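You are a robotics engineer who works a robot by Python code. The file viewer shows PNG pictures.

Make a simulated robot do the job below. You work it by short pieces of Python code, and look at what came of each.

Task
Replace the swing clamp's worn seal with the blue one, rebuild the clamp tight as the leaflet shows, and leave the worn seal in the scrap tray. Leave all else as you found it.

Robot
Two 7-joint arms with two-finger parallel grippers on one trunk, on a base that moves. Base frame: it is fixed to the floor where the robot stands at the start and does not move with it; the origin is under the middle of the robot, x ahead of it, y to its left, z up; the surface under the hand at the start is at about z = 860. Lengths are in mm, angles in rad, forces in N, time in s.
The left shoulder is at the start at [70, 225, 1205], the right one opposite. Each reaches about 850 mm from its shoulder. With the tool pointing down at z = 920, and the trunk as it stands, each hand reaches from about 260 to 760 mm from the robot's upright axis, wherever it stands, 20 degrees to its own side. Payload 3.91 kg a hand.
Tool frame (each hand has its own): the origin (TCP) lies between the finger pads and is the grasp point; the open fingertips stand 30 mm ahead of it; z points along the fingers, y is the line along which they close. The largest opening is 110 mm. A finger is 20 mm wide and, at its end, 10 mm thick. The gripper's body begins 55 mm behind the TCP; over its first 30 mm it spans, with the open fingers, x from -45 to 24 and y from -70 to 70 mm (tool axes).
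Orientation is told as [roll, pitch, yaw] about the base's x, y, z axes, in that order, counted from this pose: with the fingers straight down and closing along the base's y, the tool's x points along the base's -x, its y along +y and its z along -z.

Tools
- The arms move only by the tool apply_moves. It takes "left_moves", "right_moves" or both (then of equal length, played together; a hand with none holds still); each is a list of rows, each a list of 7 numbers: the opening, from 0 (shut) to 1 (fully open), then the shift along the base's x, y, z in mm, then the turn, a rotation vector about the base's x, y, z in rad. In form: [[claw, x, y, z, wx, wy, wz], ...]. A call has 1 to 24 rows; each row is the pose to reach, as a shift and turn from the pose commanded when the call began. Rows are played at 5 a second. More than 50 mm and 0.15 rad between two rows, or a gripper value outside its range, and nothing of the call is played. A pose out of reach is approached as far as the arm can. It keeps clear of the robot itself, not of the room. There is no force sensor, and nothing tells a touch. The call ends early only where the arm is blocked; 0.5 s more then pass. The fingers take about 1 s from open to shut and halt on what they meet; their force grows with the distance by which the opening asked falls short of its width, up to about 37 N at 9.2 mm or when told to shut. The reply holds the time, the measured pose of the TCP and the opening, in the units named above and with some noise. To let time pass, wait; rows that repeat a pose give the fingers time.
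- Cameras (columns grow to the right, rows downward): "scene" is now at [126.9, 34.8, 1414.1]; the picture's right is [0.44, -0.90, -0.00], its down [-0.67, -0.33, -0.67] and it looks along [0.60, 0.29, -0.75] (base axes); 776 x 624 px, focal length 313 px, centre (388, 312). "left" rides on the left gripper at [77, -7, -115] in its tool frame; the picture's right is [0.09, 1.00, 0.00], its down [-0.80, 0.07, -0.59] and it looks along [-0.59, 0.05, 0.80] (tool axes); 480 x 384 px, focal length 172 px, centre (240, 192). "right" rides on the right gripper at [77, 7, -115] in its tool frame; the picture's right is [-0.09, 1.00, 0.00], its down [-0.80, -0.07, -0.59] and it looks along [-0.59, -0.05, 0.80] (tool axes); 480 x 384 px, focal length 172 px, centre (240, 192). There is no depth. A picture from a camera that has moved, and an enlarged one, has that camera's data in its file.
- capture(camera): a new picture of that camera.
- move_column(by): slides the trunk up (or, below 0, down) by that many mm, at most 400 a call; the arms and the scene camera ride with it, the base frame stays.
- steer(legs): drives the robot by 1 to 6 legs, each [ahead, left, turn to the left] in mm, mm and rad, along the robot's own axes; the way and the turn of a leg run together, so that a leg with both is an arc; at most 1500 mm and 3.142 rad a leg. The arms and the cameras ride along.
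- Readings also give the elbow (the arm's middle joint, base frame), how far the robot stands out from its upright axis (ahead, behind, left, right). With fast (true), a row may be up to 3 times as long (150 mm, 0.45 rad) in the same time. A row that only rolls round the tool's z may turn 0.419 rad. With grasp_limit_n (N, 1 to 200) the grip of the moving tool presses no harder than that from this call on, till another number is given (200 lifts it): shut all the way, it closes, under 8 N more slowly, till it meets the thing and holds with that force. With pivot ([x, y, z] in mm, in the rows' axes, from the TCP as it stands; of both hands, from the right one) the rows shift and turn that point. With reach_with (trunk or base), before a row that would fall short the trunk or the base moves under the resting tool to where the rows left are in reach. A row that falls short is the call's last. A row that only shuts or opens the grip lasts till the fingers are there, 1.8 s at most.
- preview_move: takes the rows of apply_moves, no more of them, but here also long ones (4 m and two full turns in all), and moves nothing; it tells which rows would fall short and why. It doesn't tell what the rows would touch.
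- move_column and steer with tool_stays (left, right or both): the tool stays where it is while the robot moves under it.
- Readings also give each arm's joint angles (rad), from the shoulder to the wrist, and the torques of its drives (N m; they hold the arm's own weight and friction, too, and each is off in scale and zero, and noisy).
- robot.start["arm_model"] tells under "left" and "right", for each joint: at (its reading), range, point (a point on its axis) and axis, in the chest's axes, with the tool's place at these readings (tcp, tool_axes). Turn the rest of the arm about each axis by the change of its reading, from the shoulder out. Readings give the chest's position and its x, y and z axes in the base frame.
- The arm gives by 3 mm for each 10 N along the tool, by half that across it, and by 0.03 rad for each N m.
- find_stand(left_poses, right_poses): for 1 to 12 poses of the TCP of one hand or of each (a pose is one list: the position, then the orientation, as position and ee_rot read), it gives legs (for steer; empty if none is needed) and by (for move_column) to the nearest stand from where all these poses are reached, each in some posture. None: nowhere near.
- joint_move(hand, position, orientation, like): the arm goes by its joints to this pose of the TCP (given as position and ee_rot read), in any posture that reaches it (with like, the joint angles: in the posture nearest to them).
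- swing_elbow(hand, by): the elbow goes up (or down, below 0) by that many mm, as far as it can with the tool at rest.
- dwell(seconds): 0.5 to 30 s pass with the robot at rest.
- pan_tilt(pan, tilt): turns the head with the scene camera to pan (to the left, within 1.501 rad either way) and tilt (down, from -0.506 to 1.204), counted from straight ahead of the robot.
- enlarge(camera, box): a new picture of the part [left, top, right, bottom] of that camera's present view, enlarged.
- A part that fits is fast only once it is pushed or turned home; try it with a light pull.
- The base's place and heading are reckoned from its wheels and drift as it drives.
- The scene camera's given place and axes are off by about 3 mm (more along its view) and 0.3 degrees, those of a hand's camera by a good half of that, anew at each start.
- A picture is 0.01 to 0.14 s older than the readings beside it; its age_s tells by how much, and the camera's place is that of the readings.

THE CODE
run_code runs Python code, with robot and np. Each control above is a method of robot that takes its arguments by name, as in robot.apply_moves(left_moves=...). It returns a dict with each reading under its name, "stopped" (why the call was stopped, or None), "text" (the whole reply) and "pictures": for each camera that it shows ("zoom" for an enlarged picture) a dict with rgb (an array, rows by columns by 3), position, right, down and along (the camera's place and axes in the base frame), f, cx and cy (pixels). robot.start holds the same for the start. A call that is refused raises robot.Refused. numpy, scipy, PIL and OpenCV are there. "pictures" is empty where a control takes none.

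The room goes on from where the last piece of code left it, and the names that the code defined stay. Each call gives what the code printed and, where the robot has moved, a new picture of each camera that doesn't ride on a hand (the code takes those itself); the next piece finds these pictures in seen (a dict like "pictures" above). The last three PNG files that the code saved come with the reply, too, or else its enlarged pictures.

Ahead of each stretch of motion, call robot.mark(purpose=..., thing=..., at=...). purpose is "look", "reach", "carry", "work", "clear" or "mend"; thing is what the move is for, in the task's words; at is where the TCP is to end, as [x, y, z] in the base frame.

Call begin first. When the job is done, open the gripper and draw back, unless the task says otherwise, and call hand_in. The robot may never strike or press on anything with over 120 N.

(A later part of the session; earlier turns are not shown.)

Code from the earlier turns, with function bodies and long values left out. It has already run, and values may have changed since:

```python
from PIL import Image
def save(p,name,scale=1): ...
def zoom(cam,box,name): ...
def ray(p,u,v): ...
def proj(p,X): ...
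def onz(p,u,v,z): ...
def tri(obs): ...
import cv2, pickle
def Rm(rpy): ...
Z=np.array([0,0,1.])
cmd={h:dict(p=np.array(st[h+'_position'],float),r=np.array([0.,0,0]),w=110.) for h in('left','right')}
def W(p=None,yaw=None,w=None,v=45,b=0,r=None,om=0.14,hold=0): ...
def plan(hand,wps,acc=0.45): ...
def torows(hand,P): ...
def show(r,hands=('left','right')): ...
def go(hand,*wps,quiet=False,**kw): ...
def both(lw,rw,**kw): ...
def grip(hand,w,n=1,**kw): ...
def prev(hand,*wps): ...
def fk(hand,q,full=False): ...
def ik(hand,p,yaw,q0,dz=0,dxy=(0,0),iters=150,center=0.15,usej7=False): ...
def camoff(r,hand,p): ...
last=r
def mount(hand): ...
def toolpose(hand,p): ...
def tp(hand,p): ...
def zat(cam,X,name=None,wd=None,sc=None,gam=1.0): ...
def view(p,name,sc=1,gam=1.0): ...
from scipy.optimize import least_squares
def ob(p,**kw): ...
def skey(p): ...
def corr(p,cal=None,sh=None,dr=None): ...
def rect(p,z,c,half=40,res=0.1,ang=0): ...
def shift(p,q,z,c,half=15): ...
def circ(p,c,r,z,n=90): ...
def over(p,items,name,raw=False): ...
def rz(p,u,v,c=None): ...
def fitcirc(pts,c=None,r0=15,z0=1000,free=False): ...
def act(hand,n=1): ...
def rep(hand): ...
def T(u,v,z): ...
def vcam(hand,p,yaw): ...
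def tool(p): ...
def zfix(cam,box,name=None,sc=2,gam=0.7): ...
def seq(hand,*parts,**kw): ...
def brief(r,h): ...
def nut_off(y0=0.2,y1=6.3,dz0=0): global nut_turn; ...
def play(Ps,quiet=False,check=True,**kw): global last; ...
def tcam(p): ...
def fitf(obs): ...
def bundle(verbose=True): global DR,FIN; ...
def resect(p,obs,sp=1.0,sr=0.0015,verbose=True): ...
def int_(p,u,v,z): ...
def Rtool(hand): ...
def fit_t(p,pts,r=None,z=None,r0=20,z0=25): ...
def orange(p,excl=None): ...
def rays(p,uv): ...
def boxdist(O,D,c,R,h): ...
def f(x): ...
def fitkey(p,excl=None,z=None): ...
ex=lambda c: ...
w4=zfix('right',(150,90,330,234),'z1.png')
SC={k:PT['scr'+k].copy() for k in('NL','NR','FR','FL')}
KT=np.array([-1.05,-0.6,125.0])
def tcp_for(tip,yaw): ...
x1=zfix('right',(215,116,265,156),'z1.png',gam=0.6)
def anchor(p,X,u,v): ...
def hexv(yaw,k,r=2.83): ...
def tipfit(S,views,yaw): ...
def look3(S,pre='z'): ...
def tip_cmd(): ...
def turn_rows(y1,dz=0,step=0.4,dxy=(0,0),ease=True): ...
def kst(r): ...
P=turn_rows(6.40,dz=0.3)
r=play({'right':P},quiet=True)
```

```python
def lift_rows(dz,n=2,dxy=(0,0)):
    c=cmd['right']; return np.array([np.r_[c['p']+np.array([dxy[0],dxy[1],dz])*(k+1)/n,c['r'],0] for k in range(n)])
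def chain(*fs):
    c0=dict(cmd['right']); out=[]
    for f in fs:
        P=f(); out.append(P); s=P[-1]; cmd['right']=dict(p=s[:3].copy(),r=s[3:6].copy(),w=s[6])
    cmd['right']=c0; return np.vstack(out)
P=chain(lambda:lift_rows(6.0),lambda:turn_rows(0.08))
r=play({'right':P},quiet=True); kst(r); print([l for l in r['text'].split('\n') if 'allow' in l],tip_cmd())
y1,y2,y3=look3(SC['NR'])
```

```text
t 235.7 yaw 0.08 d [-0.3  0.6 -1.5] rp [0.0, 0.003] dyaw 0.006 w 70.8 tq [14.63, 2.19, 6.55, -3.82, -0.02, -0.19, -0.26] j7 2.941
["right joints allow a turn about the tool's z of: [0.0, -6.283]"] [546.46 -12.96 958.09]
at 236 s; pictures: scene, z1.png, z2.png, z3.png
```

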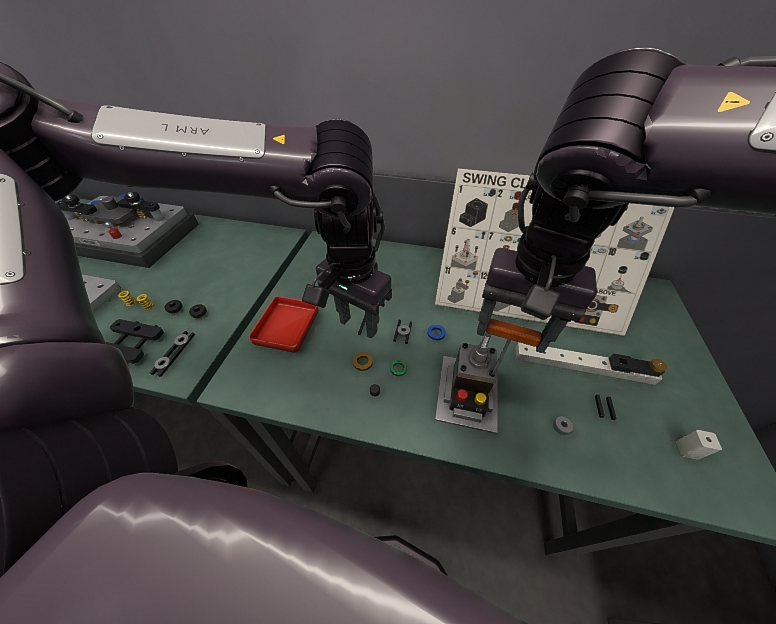

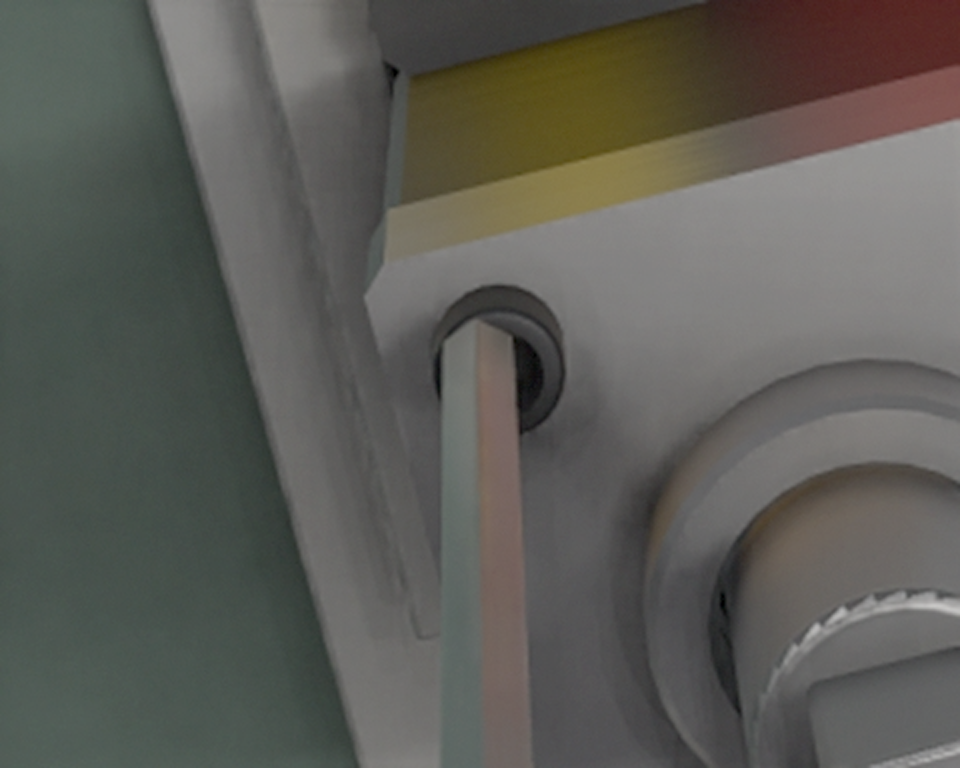

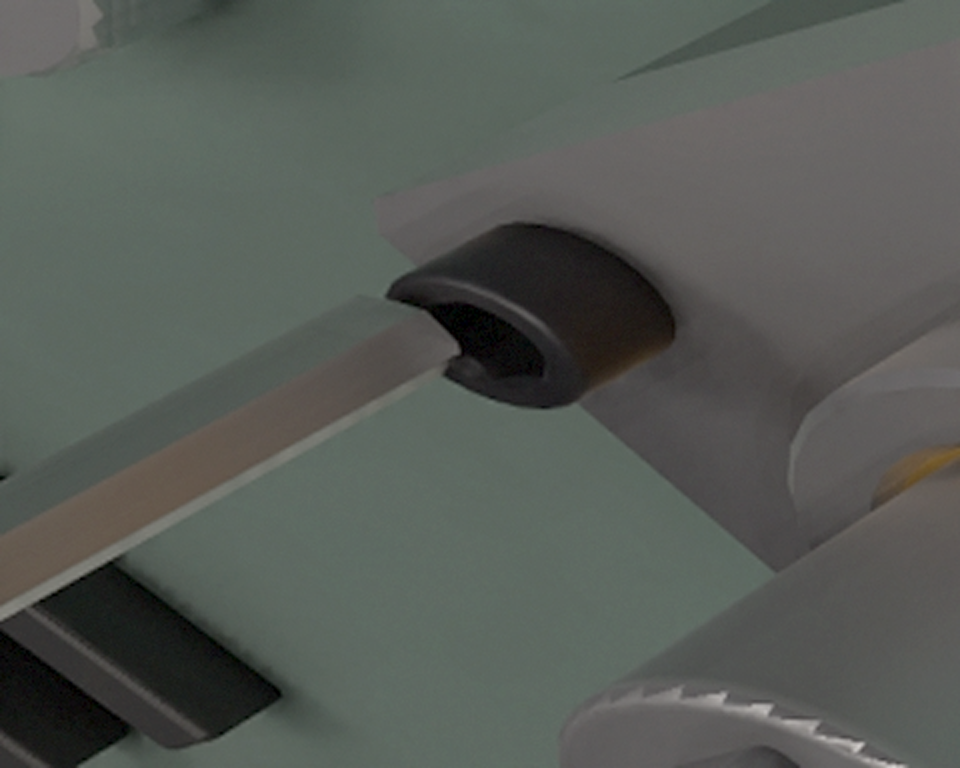

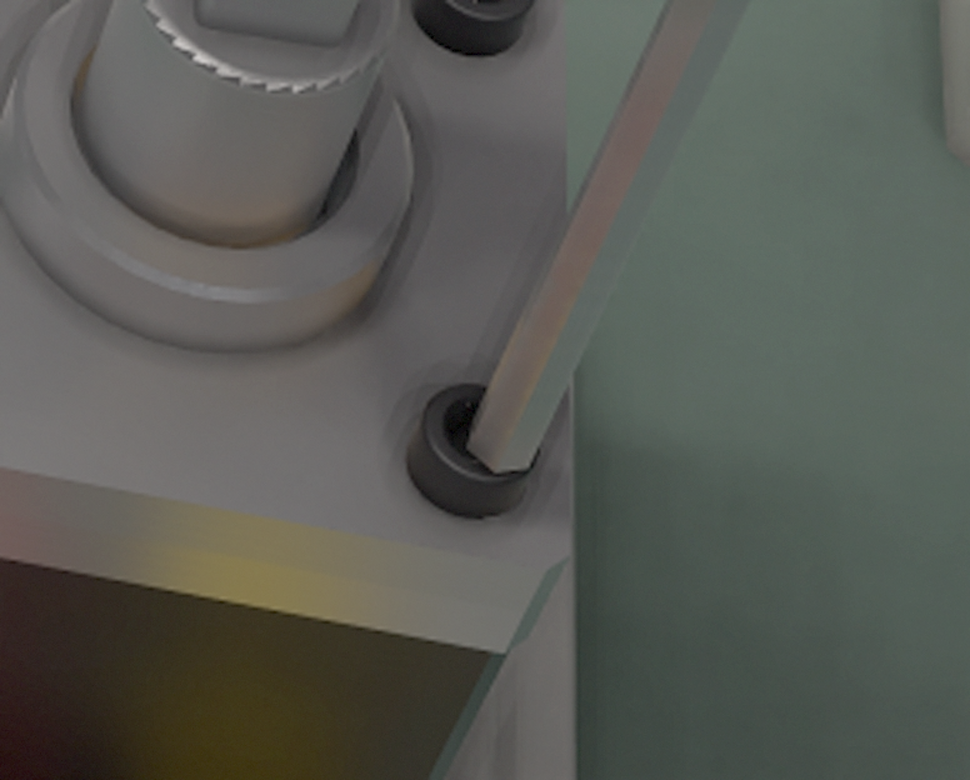

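```python
from scipy.ndimage import map_coordinates
from scipy.spatial import ConvexHull
def gray(p,s=1.5): return cv2.GaussianBlur(cv2.cvtColor(p['rgb'],cv2.COLOR_RGB2GRAY).astype(np.float32),(0,0),s)
TT=np.linspace(0,2*np.pi,72,endpoint=False); CIRC=np.c_[np.cos(TT),np.sin(TT),0*TT]
def silh(q,top,r,h,dn):
    pts=np.vstack([proj(q,top+CIRC*(r-0.45)),proj(q,top+CIRC*r+dn*0.5),proj(q,top+CIRC*r+dn*(h-0.3))]); H=ConvexHull(pts); return pts[H.vertices],H.equations
def edges_on(G,poly,n=70,rng=10):
    cl=np.vstack([poly,poly[:1]]); L=np.r_[0,np.cumsum(np.linalg.norm(np.diff(cl,axis=0),axis=1))]; s=np.linspace(0,L[-1],n,endpoint=False)
    at=lambda s:np.c_[np.interp(s%L[-1],L,cl[:,0]),np.interp(s%L[-1],L,cl[:,1])]
    P=at(s); t=at(s+3)-at(s-3); t/=np.linalg.norm(t,axis=1)[:,None]; N=np.c_[t[:,1],-t[:,0]]; N*=np.sign(((P-poly.mean(0))*N).sum(1))[:,None]
    k=np.arange(-rng,rng+0.01,0.5); S=P[:,None]+N[:,None]*k[None,:,None]; I=map_coordinates(G,[S[...,1]-.5,S[...,0]-.5],order=1,mode='nearest'); g=np.gradient(I,axis=1)*2
    j=g.argmax(1); return P+N*k[j][:,None],g.max(1),P,N
def head_tool(p,zt,r=4.85,h=6.0,free=False,dbg=None):
    q=tcam(p); G=gray(p); best=None
    tipuv=proj(q,KT); sc=p['f']/253
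    ok=lambda E:~((np.abs(E[:,0]-tipuv[0])<3.3*sc)&(E[:,1]>tipuv[1]-3.6*sc))
    pol,_=silh(q,np.array([KT[0],KT[1],zt]),r,h,Z); _,_,P,N=edges_on(G,pol)
    for du in np.arange(-5*sc,5*sc,3):
        for dv in np.arange(-5*sc,5*sc,3):
            Q=P+[du,dv]; m=ok(Q); a=Q[m]+3*N[m]; b=Q[m]-3*N[m]
            Ia=G[a[:,1].astype(int),a[:,0].astype(int)]; Ib=G[b[:,1].astype(int),b[:,0].astype(int)]
            v=(np.clip((Ia-Ib)/(Ia+Ib),0,0.25)).sum()
            if best is None or v>best[0]: best=(v,du,dv)
    uv=proj(q,[KT[0],KT[1],zt])+best[1:]; x=np.r_[onz(q,*uv,zt)[:2],r,h]
    for rng in (6,4):
        pol,_=silh(q,np.r_[x[:2],zt],x[2],x[3],Z); E,g,P,N=edges_on(G,pol,rng=rng); m=ok(P)&(g>2.0); E=E[m]
        def f(y):
            yy=y if free else np.r_[y,r,h]
            _,eq=silh(q,np.r_[yy[:2],zt],yy[2],yy[3],Z); return (E@eq[:,:2].T+eq[:,2]).max(1)
        s=least_squares(f,x if free else x[:2],loss='cauchy',f_scale=1.2,diff_step=None,x_scale=0.1); x=s.x if free else np.r_[s.x,r,h]
    if dbg:
        im=p['rgb'].copy()
        for u,v in E: cv2.circle(im,(int(u),int(v)),1,(255,0,0),-1)
        cv2.polylines(im,[silh(q,np.r_[x[:2],zt],x[2],x[3],Z)[0].round().astype(np.int32)],True,(0,255,0),1); Image.fromarray(im[200:520,320:640]).resize((640,640)).save(dbg)
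    return x,len(E),np.median(np.abs(s.fun))
print(head_tool(x1,128.6,free=True,dbg='z1.png'),head_tool(x1,128.6),KT)
print(head_tool(y1,126.8,free=True,dbg='z2.png'),head_tool(y1,126.8))
S_=SC['NR']+[0,0,0.8]
print(tipfit(S_,[(y1,(499,374),{0:(477,319),1:(444,339),-1:(513,336)}),(y2,(480,341),{0:(361,295),-1:(424,309),-2:(461,353)}),(y3,(478,434),{0:(496,473),-1:(467,448),1:(529,468)})],0.08))
print(act('right'),last['right_position'])
rows=[np.clip(rect(corr(p),S_[2],S_,half=7,res=0.04,ang=0)*1.5,0,255).astype(np.uint8) for p in (y2,y3)]; Image.fromarray(np.hstack(rows)).save('z3.png')
```

```text
(array([-1.3 , -1.99,  4.82,  6.21]), 54, np.float64(0.45539139905662296)) (array([-1.27, -2.  ,  4.85,  6.  ]), 54, np.float64(0.5007016475146564)) [ -1.05  -0.6  125.  ]
(array([-3.15,  0.69,  4.84,  6.27]), 50, np.float64(0.21962363498619197)) (array([-3.09,  0.7 ,  4.85,  6.  ]), 50, np.float64(0.06870421958950601))
(array([-1.61, -1.6 ,  1.81, -0.01,  2.89]), np.float64(0.3648596936387997))
(array([ 546.62,  -11.32, 1082.81]), array([-0.  ,  0.  ,  0.08])) [545.1, -11.8, 1081.6]
at 236 s; pictures: z1.png, z2.png, z3.png
```

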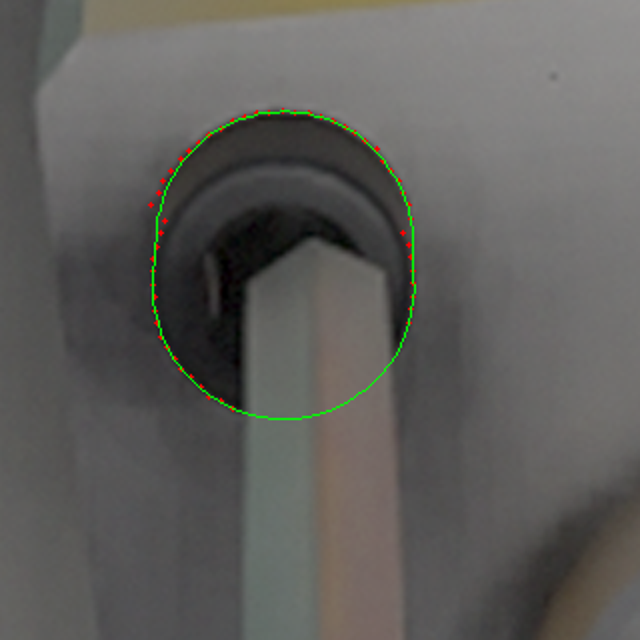

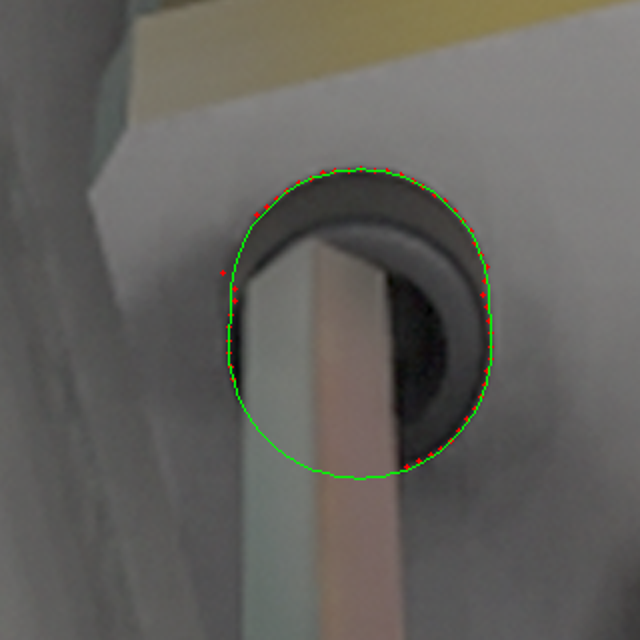

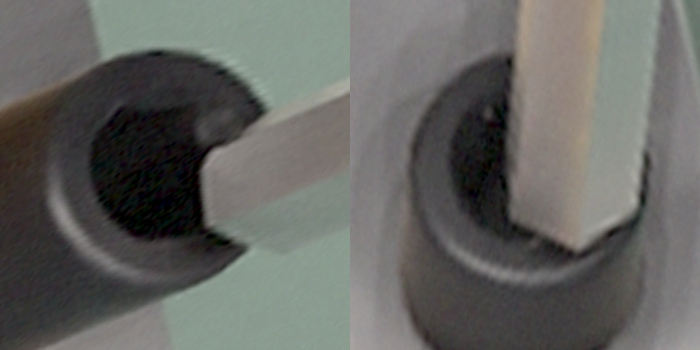

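```python
KB=(215,116,265,156); KREF=np.array([-1.3,-0.6])
ZS={k:SC[k][2] for k in SC}; ZS['NR']+=0.85
TURN={k:0. for k in SC}; TURN['NR']=5.65
RET=np.array([-1.55,-0.2]); FWD=np.array([0.5,1.0])
def measure(k,dbg=None):
    p=zfix('right',KB,gam=0.6); P,R=toolpose('right',p)
    za=(P[2]+last['right_position'][2]+cmd['right']['p'][2])/3
    zt=za-ZS[k]; x,n,res=head_tool(p,zt,dbg=dbg)
    e=Rtool('right')@np.r_[x[:2]-KREF,0]
    return e,zt-125,n,res,p
def depth(dbg=None):
    p=zfix('right',KB,gam=0.6); x,n,res=head_tool(p,122.0,dbg=dbg)
    return 3.0-(x[0]-KREF[0])/0.33,x[1]-KREF[1],p
def stroke(k,y1,pitch=1.0,sink=3.6,step=0.4,maxe=3.5):
    e,gap,n,res,p=measure(k); t0=tip_cmd(); off=(SC[k]-e-t0)[:2]
    print(k,'hover: correction',e[:2],'gap',round(gap,1),'fit',n,round(res,2),'actual-cmd',off)
    if n<25 or res>1.2 or np.linalg.norm(e)>maxe: view(p,'z1.png'); raise RuntimeError('check fit')
    y0=cmd['right']['r'][2]; rise=pitch*(y1-y0)/2/np.pi
    P=chain(lambda:lift_rows(-max(gap-1.2,0),1,e[:2]),lambda:lift_rows(-0.6,1),lambda:lift_rows(ZS[k]-sink-tip_cmd()[2],2))
    c0=dict(cmd['right']); s=P[-1]; cmd['right']=dict(p=s[:3].copy(),r=s[3:6].copy(),w=0.)
    Q=turn_rows(y1,dz=rise,step=step); sh=SC[k][:2]-FWD-tip_cmd()[:2]; Q[:,:2]+=np.outer(np.clip((np.abs(Q[:,5]-y0)-0.3)/1.5,0,1),sh); cmd['right']=c0
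    r=play({'right':np.vstack([P,Q])},quiet=True); dy=kst(r)
    d,dyy,p=depth(); print('   depth',round(d,1),'side',round(dyy,2))
    return off,rise,d,dy
def rewind(k,y0,ret,gap=2.2):
    P=chain(lambda:lift_rows(ZS[k]+gap-tip_cmd()[2]),lambda:turn_rows(y0,dxy=SC[k][:2]-ret-tip_cmd()[:2]))
    return play({'right':P},quiet=True)
LB=(0,150,120,246)
def side(name): return zfix('left',LB,name,gam=0.6)
off,rise,d,dy=stroke('NR',6.40); ZS['NR']+=rise; TURN['NR']+=6.28
y1,y2,y3=look3(SC['NR'])
```

```text
NR hover: correction [1.54 1.44] gap 1.4 fit 50 0.25 actual-cmd [-1.48 -0.02]
t 240.2 yaw 6.4 d [0.8 0.8 0.2] rp [0.001, -0.013] dyaw 0.006 w 70.8 tq [11.56, 3.21, 2.38, -3.86, -0.18, 0.62, -0.27] j7 -3.002
   depth 2.2 side -0.03
at 240 s; pictures: scene, z1.png, z2.png, z3.png
```

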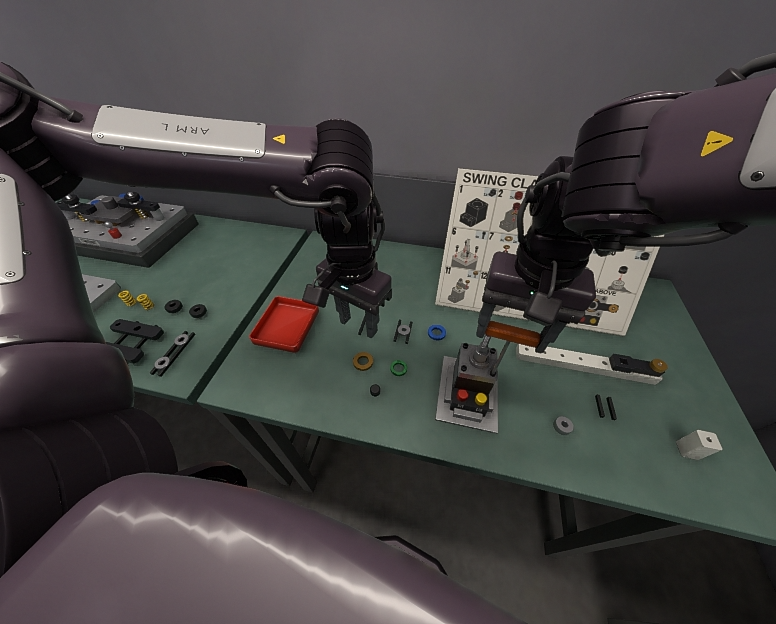

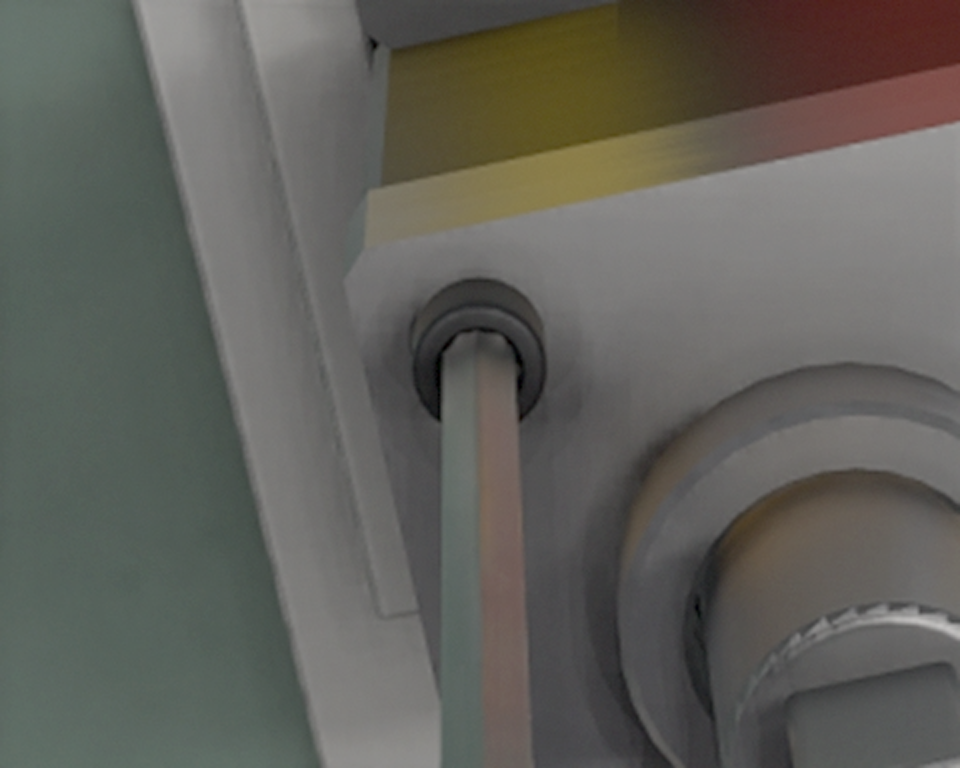

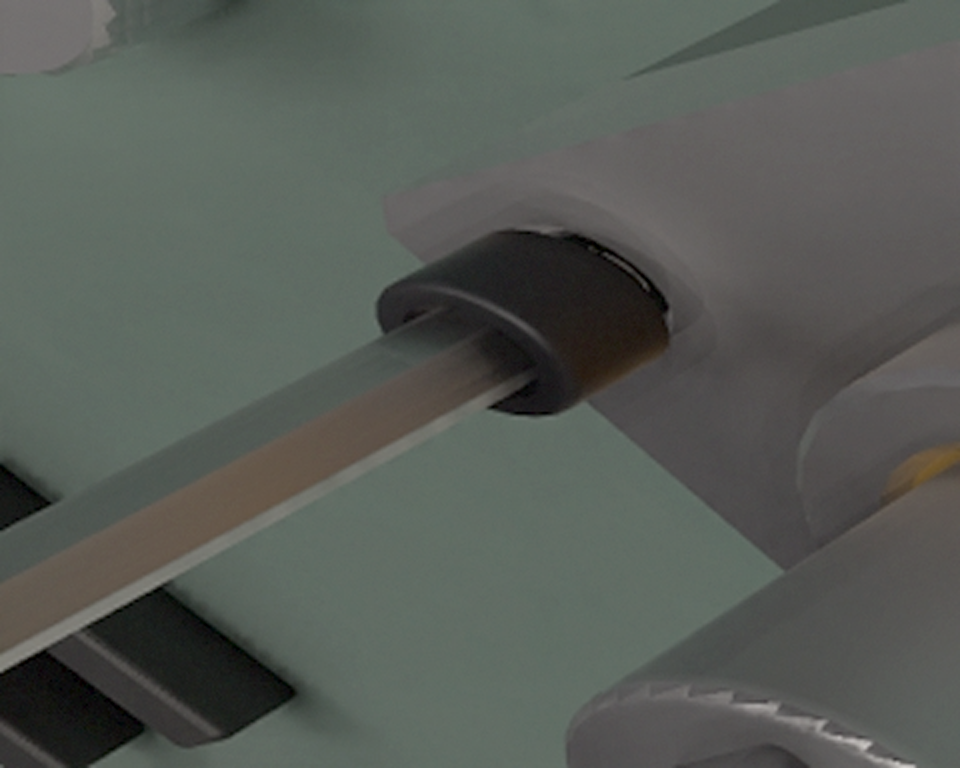

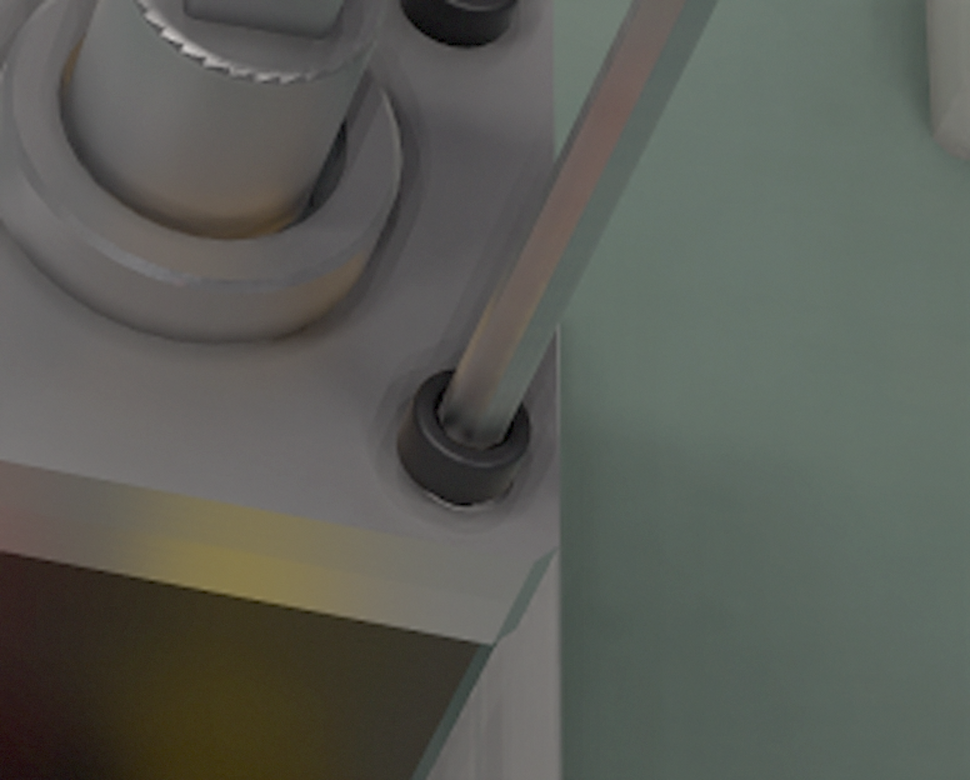

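```python
KREF=np.array([-1.15,-0.6]); FWD=np.array([-1.2,0.5]); RET=np.array([-1.5,0.0])
def head_img(p,q,top,r=4.85,h=6.1,key=False,srch=2.5):
    G=gray(p); sc=q['f']/((top-q['position'])@q['along']); c=proj(q,top); up=proj(q,top+Z)-c; un=up/np.linalg.norm(up); nn=np.array([-un[1],un[0]])
    pol,eq=silh(q,top,r,h,-Z); _,_,P,N=edges_on(G,pol,n=90)
    wid=np.abs((pol-c)@nn).max(); m=np.ones(len(P),bool)
    if key: m&=~((np.abs((P-c)@nn)<wid*0.68)&((P-c)@un>0))
    best=None
    for a in np.arange(-srch*sc,srch*sc,2.):
        for b in np.arange(-srch*sc,srch*sc,2.):
            A=P[m]+[a,b]+3*N[m]; B=P[m]+[a,b]-3*N[m]
            Ia=map_coordinates(G,[A[:,1],A[:,0]],order=0,mode='nearest'); Ib=map_coordinates(G,[B[:,1],B[:,0]],order=0,mode='nearest')
            v=np.clip((Ia-Ib)/(Ia+Ib),0,0.25).sum()
            if best is None or v>best[0]: best=(v,a,b)
    d=np.array(best[1:])
    for rng in (5,3):
        E,g,_,_=edges_on(G,pol+d,n=90,rng=rng); E=E[m&(g>1.5)]
        s=least_squares(lambda d:((E-d)@eq[:,:2].T+eq[:,2]).max(1),d,loss='cauchy',f_scale=1.0); d=s.x
    return d/q['f'],up/q['f'],np.median(np.abs(s.fun)),len(E)
def heights(act=None,ref=None,cam='left',verbose=True):
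    out={}
    for k in SC:
        top=np.r_[SC[k][:2],ZS[k]]; p=zat(cam,top,wd=80 if cam=='left' else 65,sc=2 if cam=='left' else 1.5,gam=0.6); q=corr(p,sh=np.zeros(6))
        out[k]=head_img(p,q,top,key=(k==act),srch=3.5)
    ref=ref or [k for k in SC if k!=act]; d0=np.median([out[k][0] for k in ref],0); res={}
    for k,(d,up,e,n) in out.items():
        dz=(d-d0)@up/(up@up); lat=np.cross(d-d0,up)/(up@up); res[k]=ZS[k]+dz
        if verbose: print(f'   {k}: up {res[k]-SC[k][2]:.2f} (lat {lat:.2f} fit {e:.1f}/{n})',end='')
    if verbose: print()
    return res
H=heights('NR'); ZS['NR']=H['NR']
rewind('NR',0.08,RET)
off,rise,d,dy=stroke('NR',6.39); ZS['NR']+=rise; TURN['NR']+=6.28
H=heights('NR'); print(TURN['NR']/2/np.pi)
y1,y2,y3=look3(SC['NR'])
```

```text
NL: up -0.02 (lat -0.18 fit 0.5/90)   NR: up 1.50 (lat 0.00 fit 0.5/65)   FR: up 0.00 (lat 0.00 fit 0.4/74)   FL: up -0.11 (lat 0.12 fit 0.5/90)
NR hover: correction [-0.7  -0.01] gap 1.8 fit 55 0.47 actual-cmd [-0.8   0.01]
t 249.2 yaw 6.39 d [-0.4  0.6  0.3] rp [0.003, -0.002] dyaw 0.007 w 70.8 tq [11.98, 3.7, 2.59, -4.77, -0.34, -0.02, -0.18] j7 -3.002
   depth 2.7 side -0.03
   NL: up -0.01 (lat -0.16 fit 0.5/90)   NR: up 2.47 (lat -0.00 fit 0.7/63)   FR: up 0.00 (lat 0.00 fit 0.5/72)   FL: up -0.11 (lat 0.13 fit 0.5/90)
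2.8982115137034143
at 249 s; pictures: scene, z1.png, z2.png, z3.png
```

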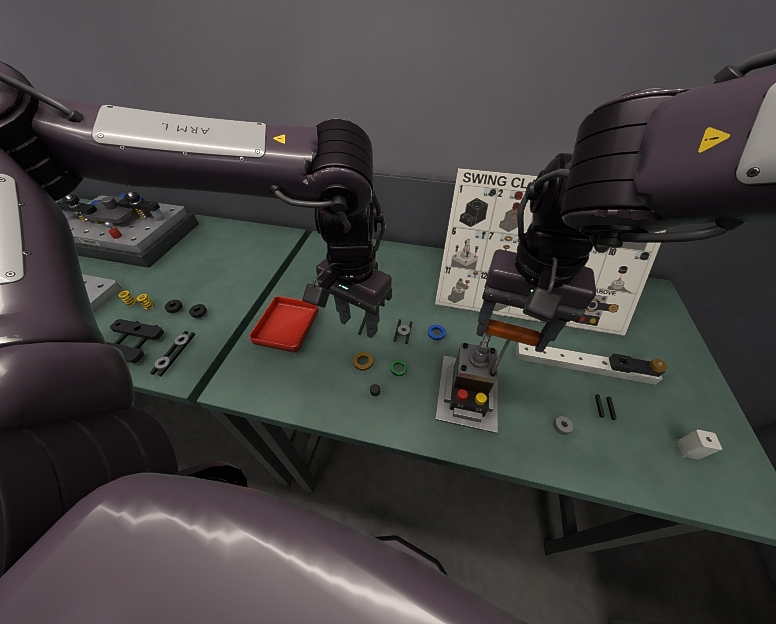

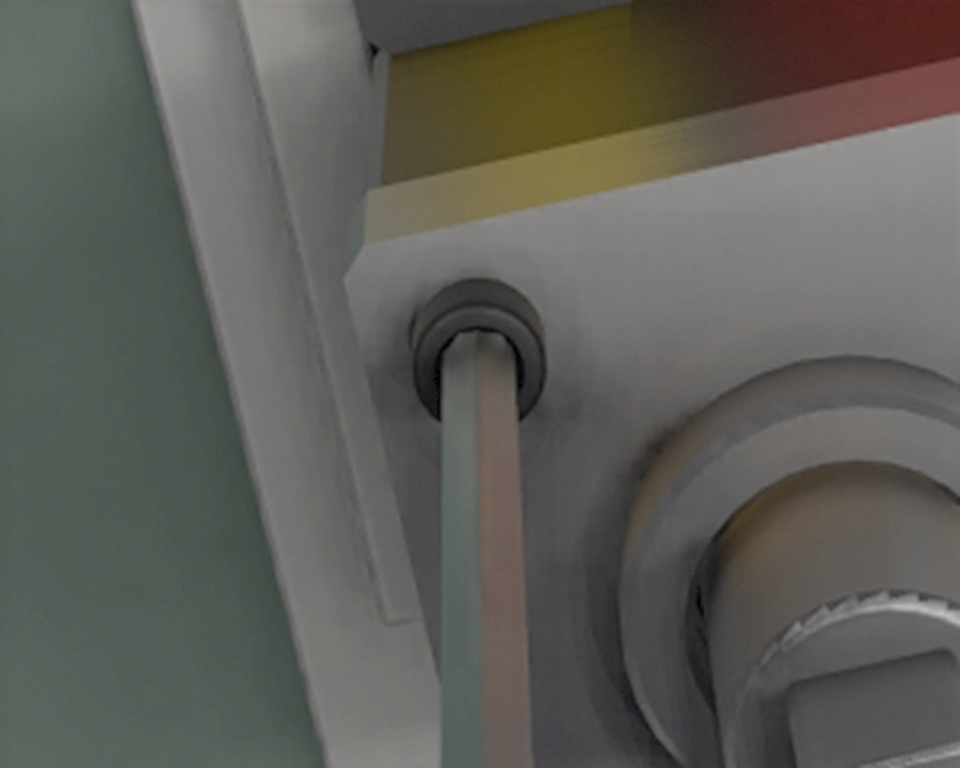

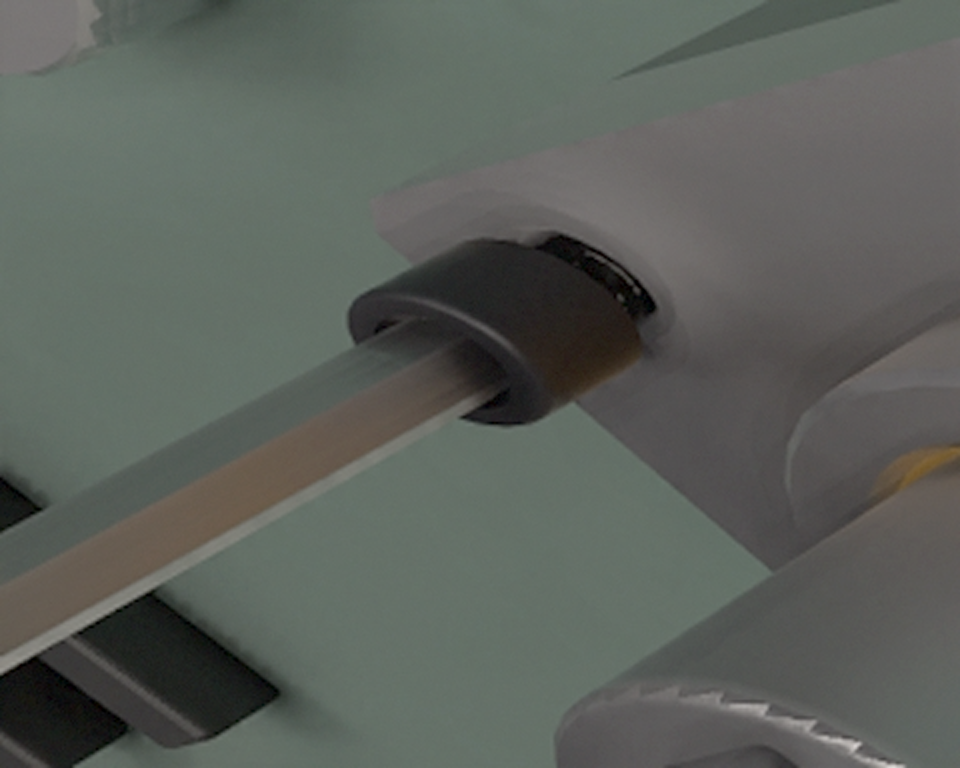

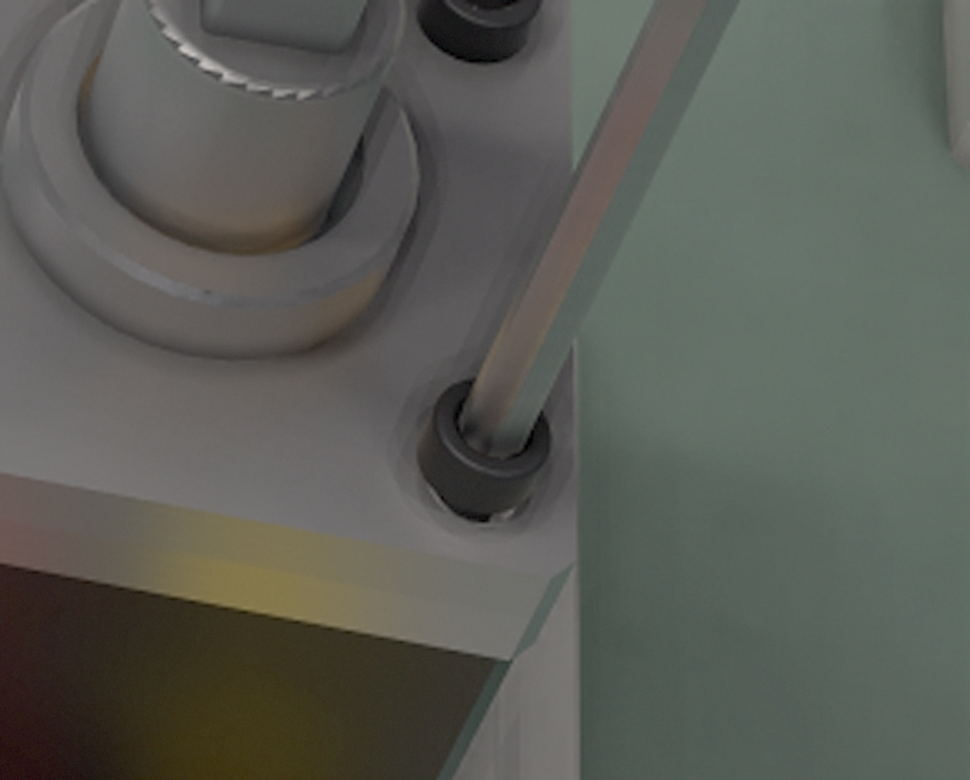

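```python
ZS['NR']=H['NR']; RET=np.array([-1.0,0.0])
for i in range(3):
    z0=ZS['NR']
    rewind('NR',0.07,RET)
    off,rise,d,dy=stroke('NR',6.38); TURN['NR']+=6.28; RET=0.4*RET+0.6*off
    ZS['NR']+=rise; H=heights('NR'); ZS['NR']=H['NR']; print('turns',TURN['NR']/2/np.pi,'rose',ZS['NR']-z0)
    if ZS['NR']-z0<0.85 or d<1.8: break
y1,y2,y3=look3(SC['NR'])
```

```text
NR hover: correction [ 0.04 -0.06] gap 1.7 fit 55 0.44 actual-cmd [-1.04  0.06]
t 258.1 yaw 6.38 d [-0.1 -0.1  1.3] rp [0.007, -0.001] dyaw 0.008 w 70.8 tq [11.25, 3.48, 2.08, -5.11, -0.31, 0.1, -0.25] j7 -2.993
   depth 2.5 side -0.03
   NL: up -0.00 (lat -0.16 fit 0.5/90)   NR: up 3.52 (lat -0.01 fit 0.5/60)   FR: up 0.00 (lat 0.00 fit 0.5/73)   FL: up -0.10 (lat 0.11 fit 0.5/90)
turns 3.8977045563205173 rose 1.0460792523857663
NR hover: correction [0.98 0.72] gap 1.9 fit 50 0.47 actual-cmd [-2.   -0.68]
t 267.0 yaw 6.38 d [-1.7  0.4  2.1] rp [-0.001, 0.008] dyaw 0.004 w 70.7 tq [10.48, 2.54, 1.91, -5.46, -0.06, -0.64, -0.27] j7 -2.995
   depth 3.0 side 0.67
   NL: up -0.03 (lat -0.15 fit 0.5/90)   NR: up 3.42 (lat 0.35 fit 0.5/58)   FR: up 0.00 (lat 0.00 fit 0.5/72)   FL: up -0.12 (lat 0.13 fit 0.5/90)
turns 4.89719759893762 rose -0.10045613778913776
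at 267 s; pictures: scene, z1.png, z2.png, z3.png
```

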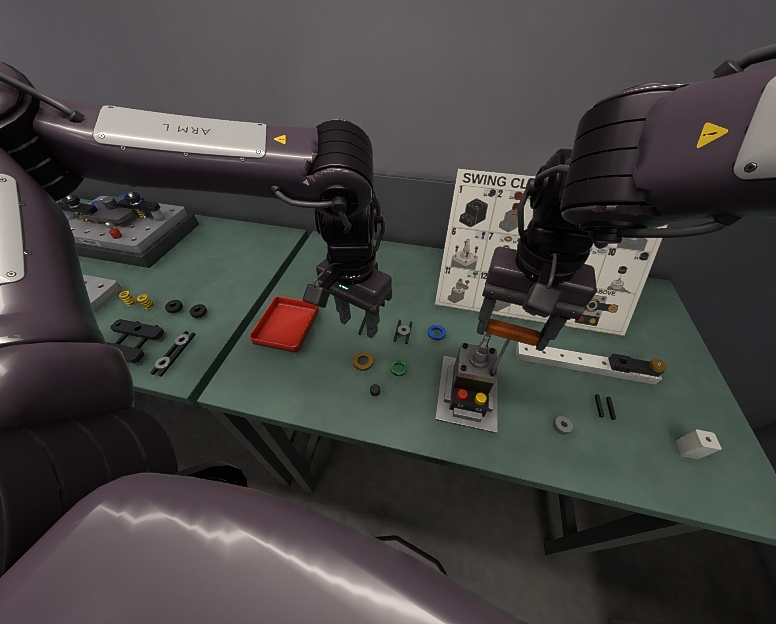

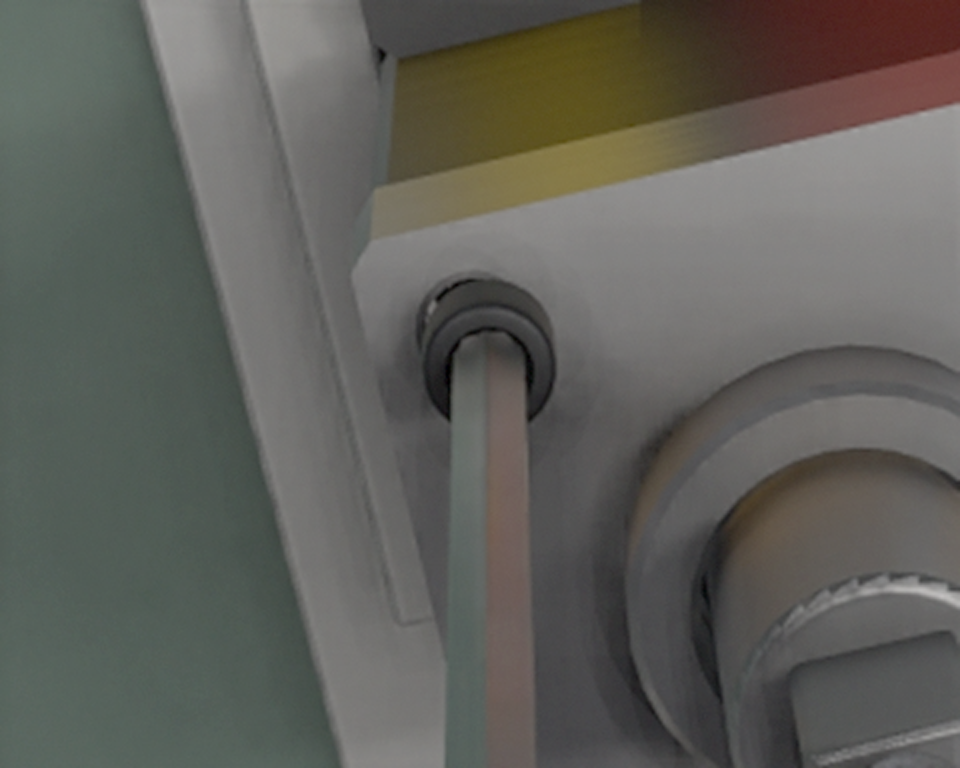

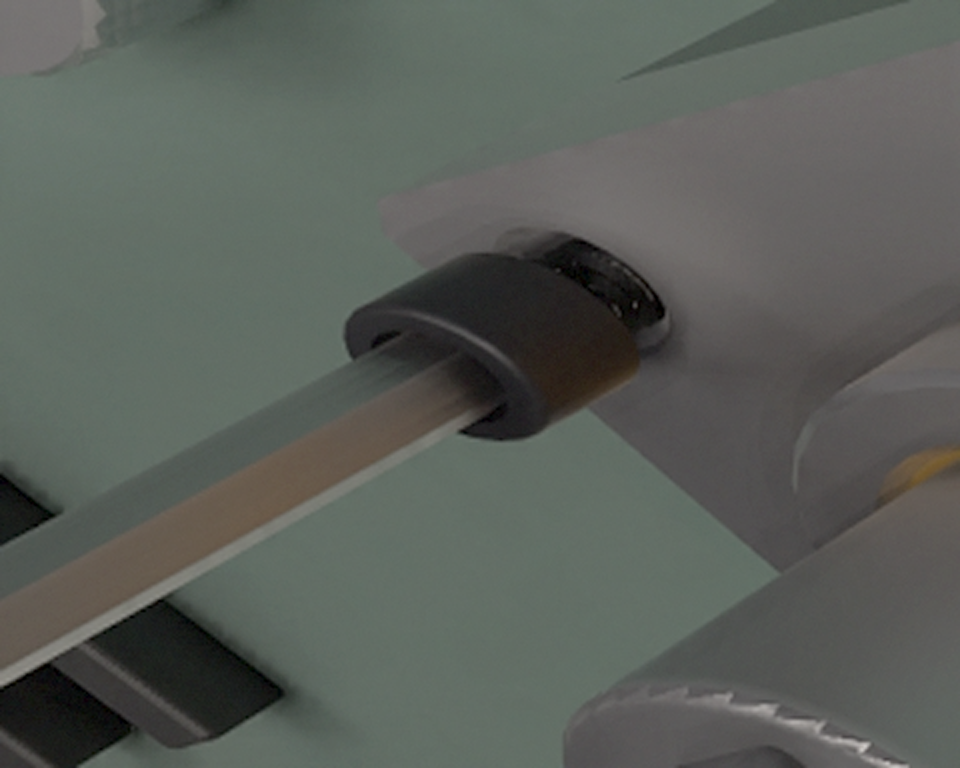

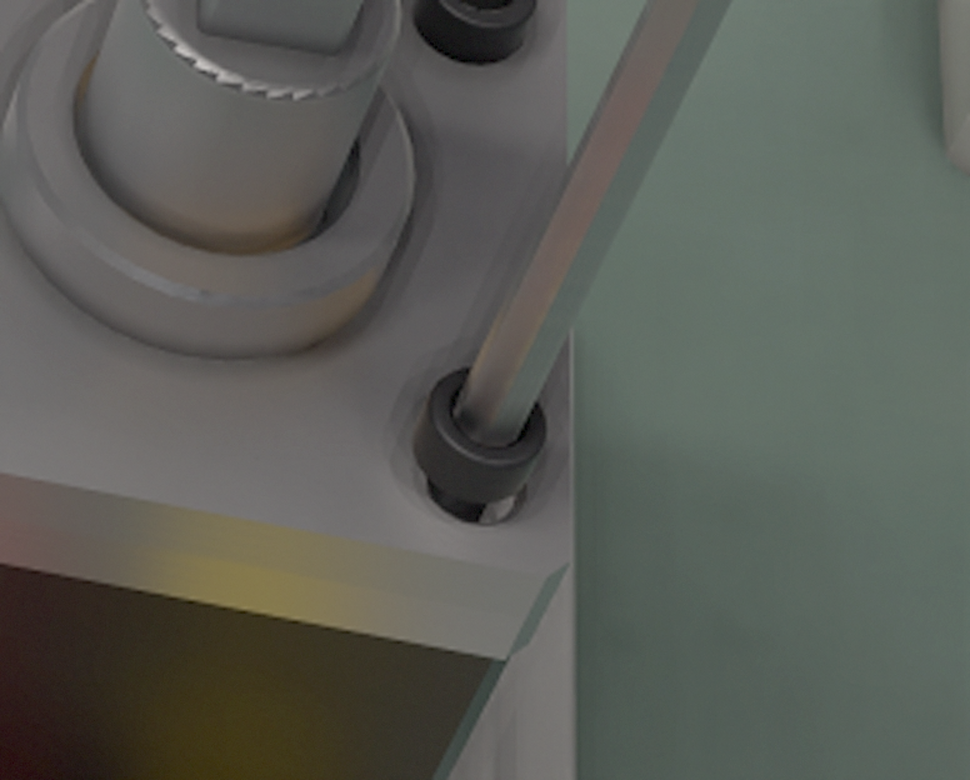

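```python
rep('right'); print(tip_cmd())
w7=zfix('right',(150,90,330,234),'z1.png')
print(fitkey(w7,ex,z=15.6),fitkey(w4,ex,z=15.6))
a=w4['rgb'][330:560,200:780]; b=w7['rgb'][330:560,200:780]; Image.fromarray(np.vstack([a,b])).resize((1160,920)).save('z2.png')
```

```text
right cam-TCP [ 546.83  -10.8  1083.36] minus cmd [0.22 0.74 2.15] rp [0.3 8.4] dyaw 3.8
[547.72 -12.04 956.21]
(array([-1.3 ,  0.35, 19.48, -0.  , -0.  , -0.01]), np.float64(0.1351267756960277)) (array([-0.9 ,  0.37, 16.08,  0.  , -0.  ,  0.  ]), np.float64(0.07753114355960307))
at 267 s; pictures: z1.png, z2.png
```

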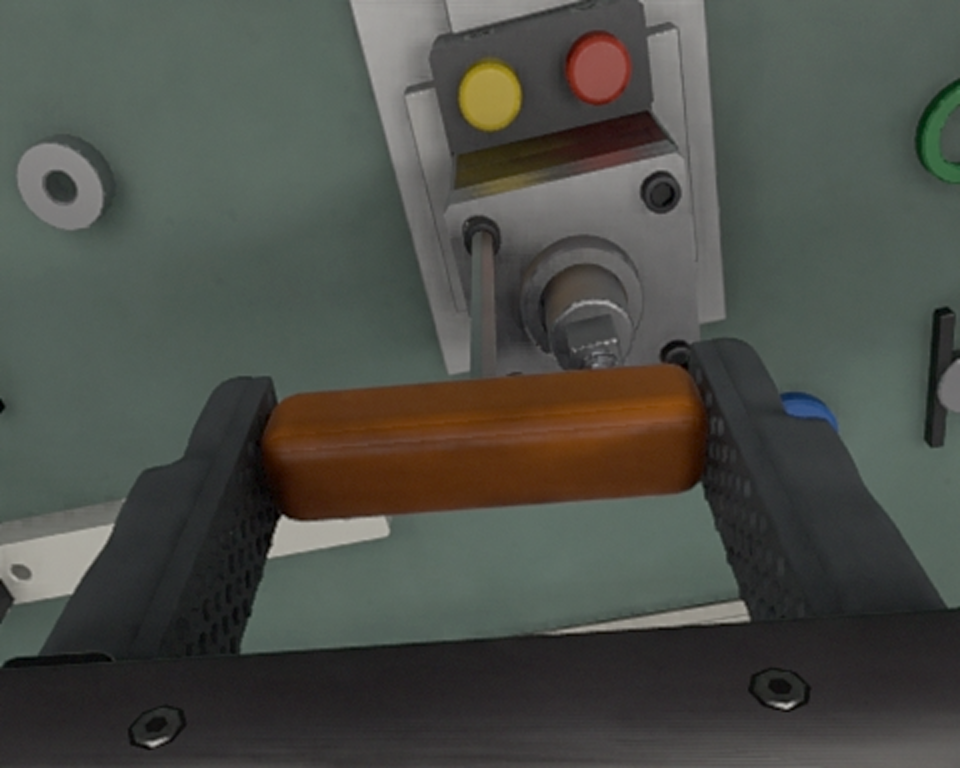

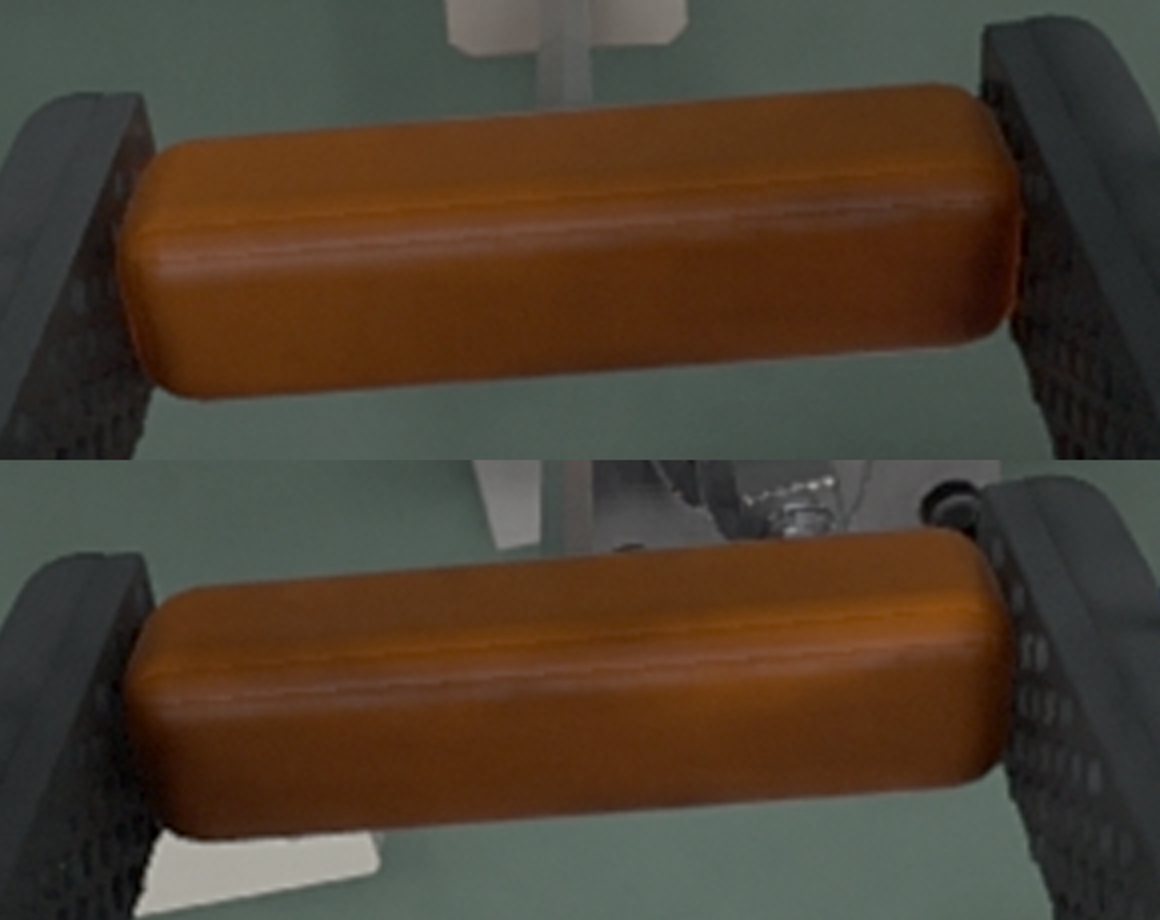

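```python
r=play({'right':lift_rows(7.0,3)},quiet=True); kst(r); rep('right')
y1,y2,y3=look3(SC['NR']+3*Z)
H=heights('NR')
w8=zfix('right',(150,90,330,234)); print(fitkey(w8,ex,z=19))
```

```text
t 267.8 yaw 6.38 d [-0.5  1.2  0.6] rp [0.0, 0.002] dyaw 0.004 w 70.7 tq [12.62, 4.08, 2.79, -6.66, -0.15, -0.06, -0.28] j7 -2.993
right cam-TCP [ 545.75  -10.99 1087.44] minus cmd [-0.87  0.55 -0.77] rp [-1.1  2.2] dyaw 5.1
   NL: up -0.01 (lat -0.18 fit 0.5/90)   NR: up 3.58 (lat 0.39 fit 0.6/56)   FR: up 0.00 (lat 0.00 fit 0.4/73)   FL: up -0.11 (lat 0.12 fit 0.5/90)
(array([-1.38,  0.33, 19.61, -0.  , -0.  , -0.01]), np.float64(0.10615220685884981))
at 268 s; pictures: scene, z1.png, z2.png, z3.png
```

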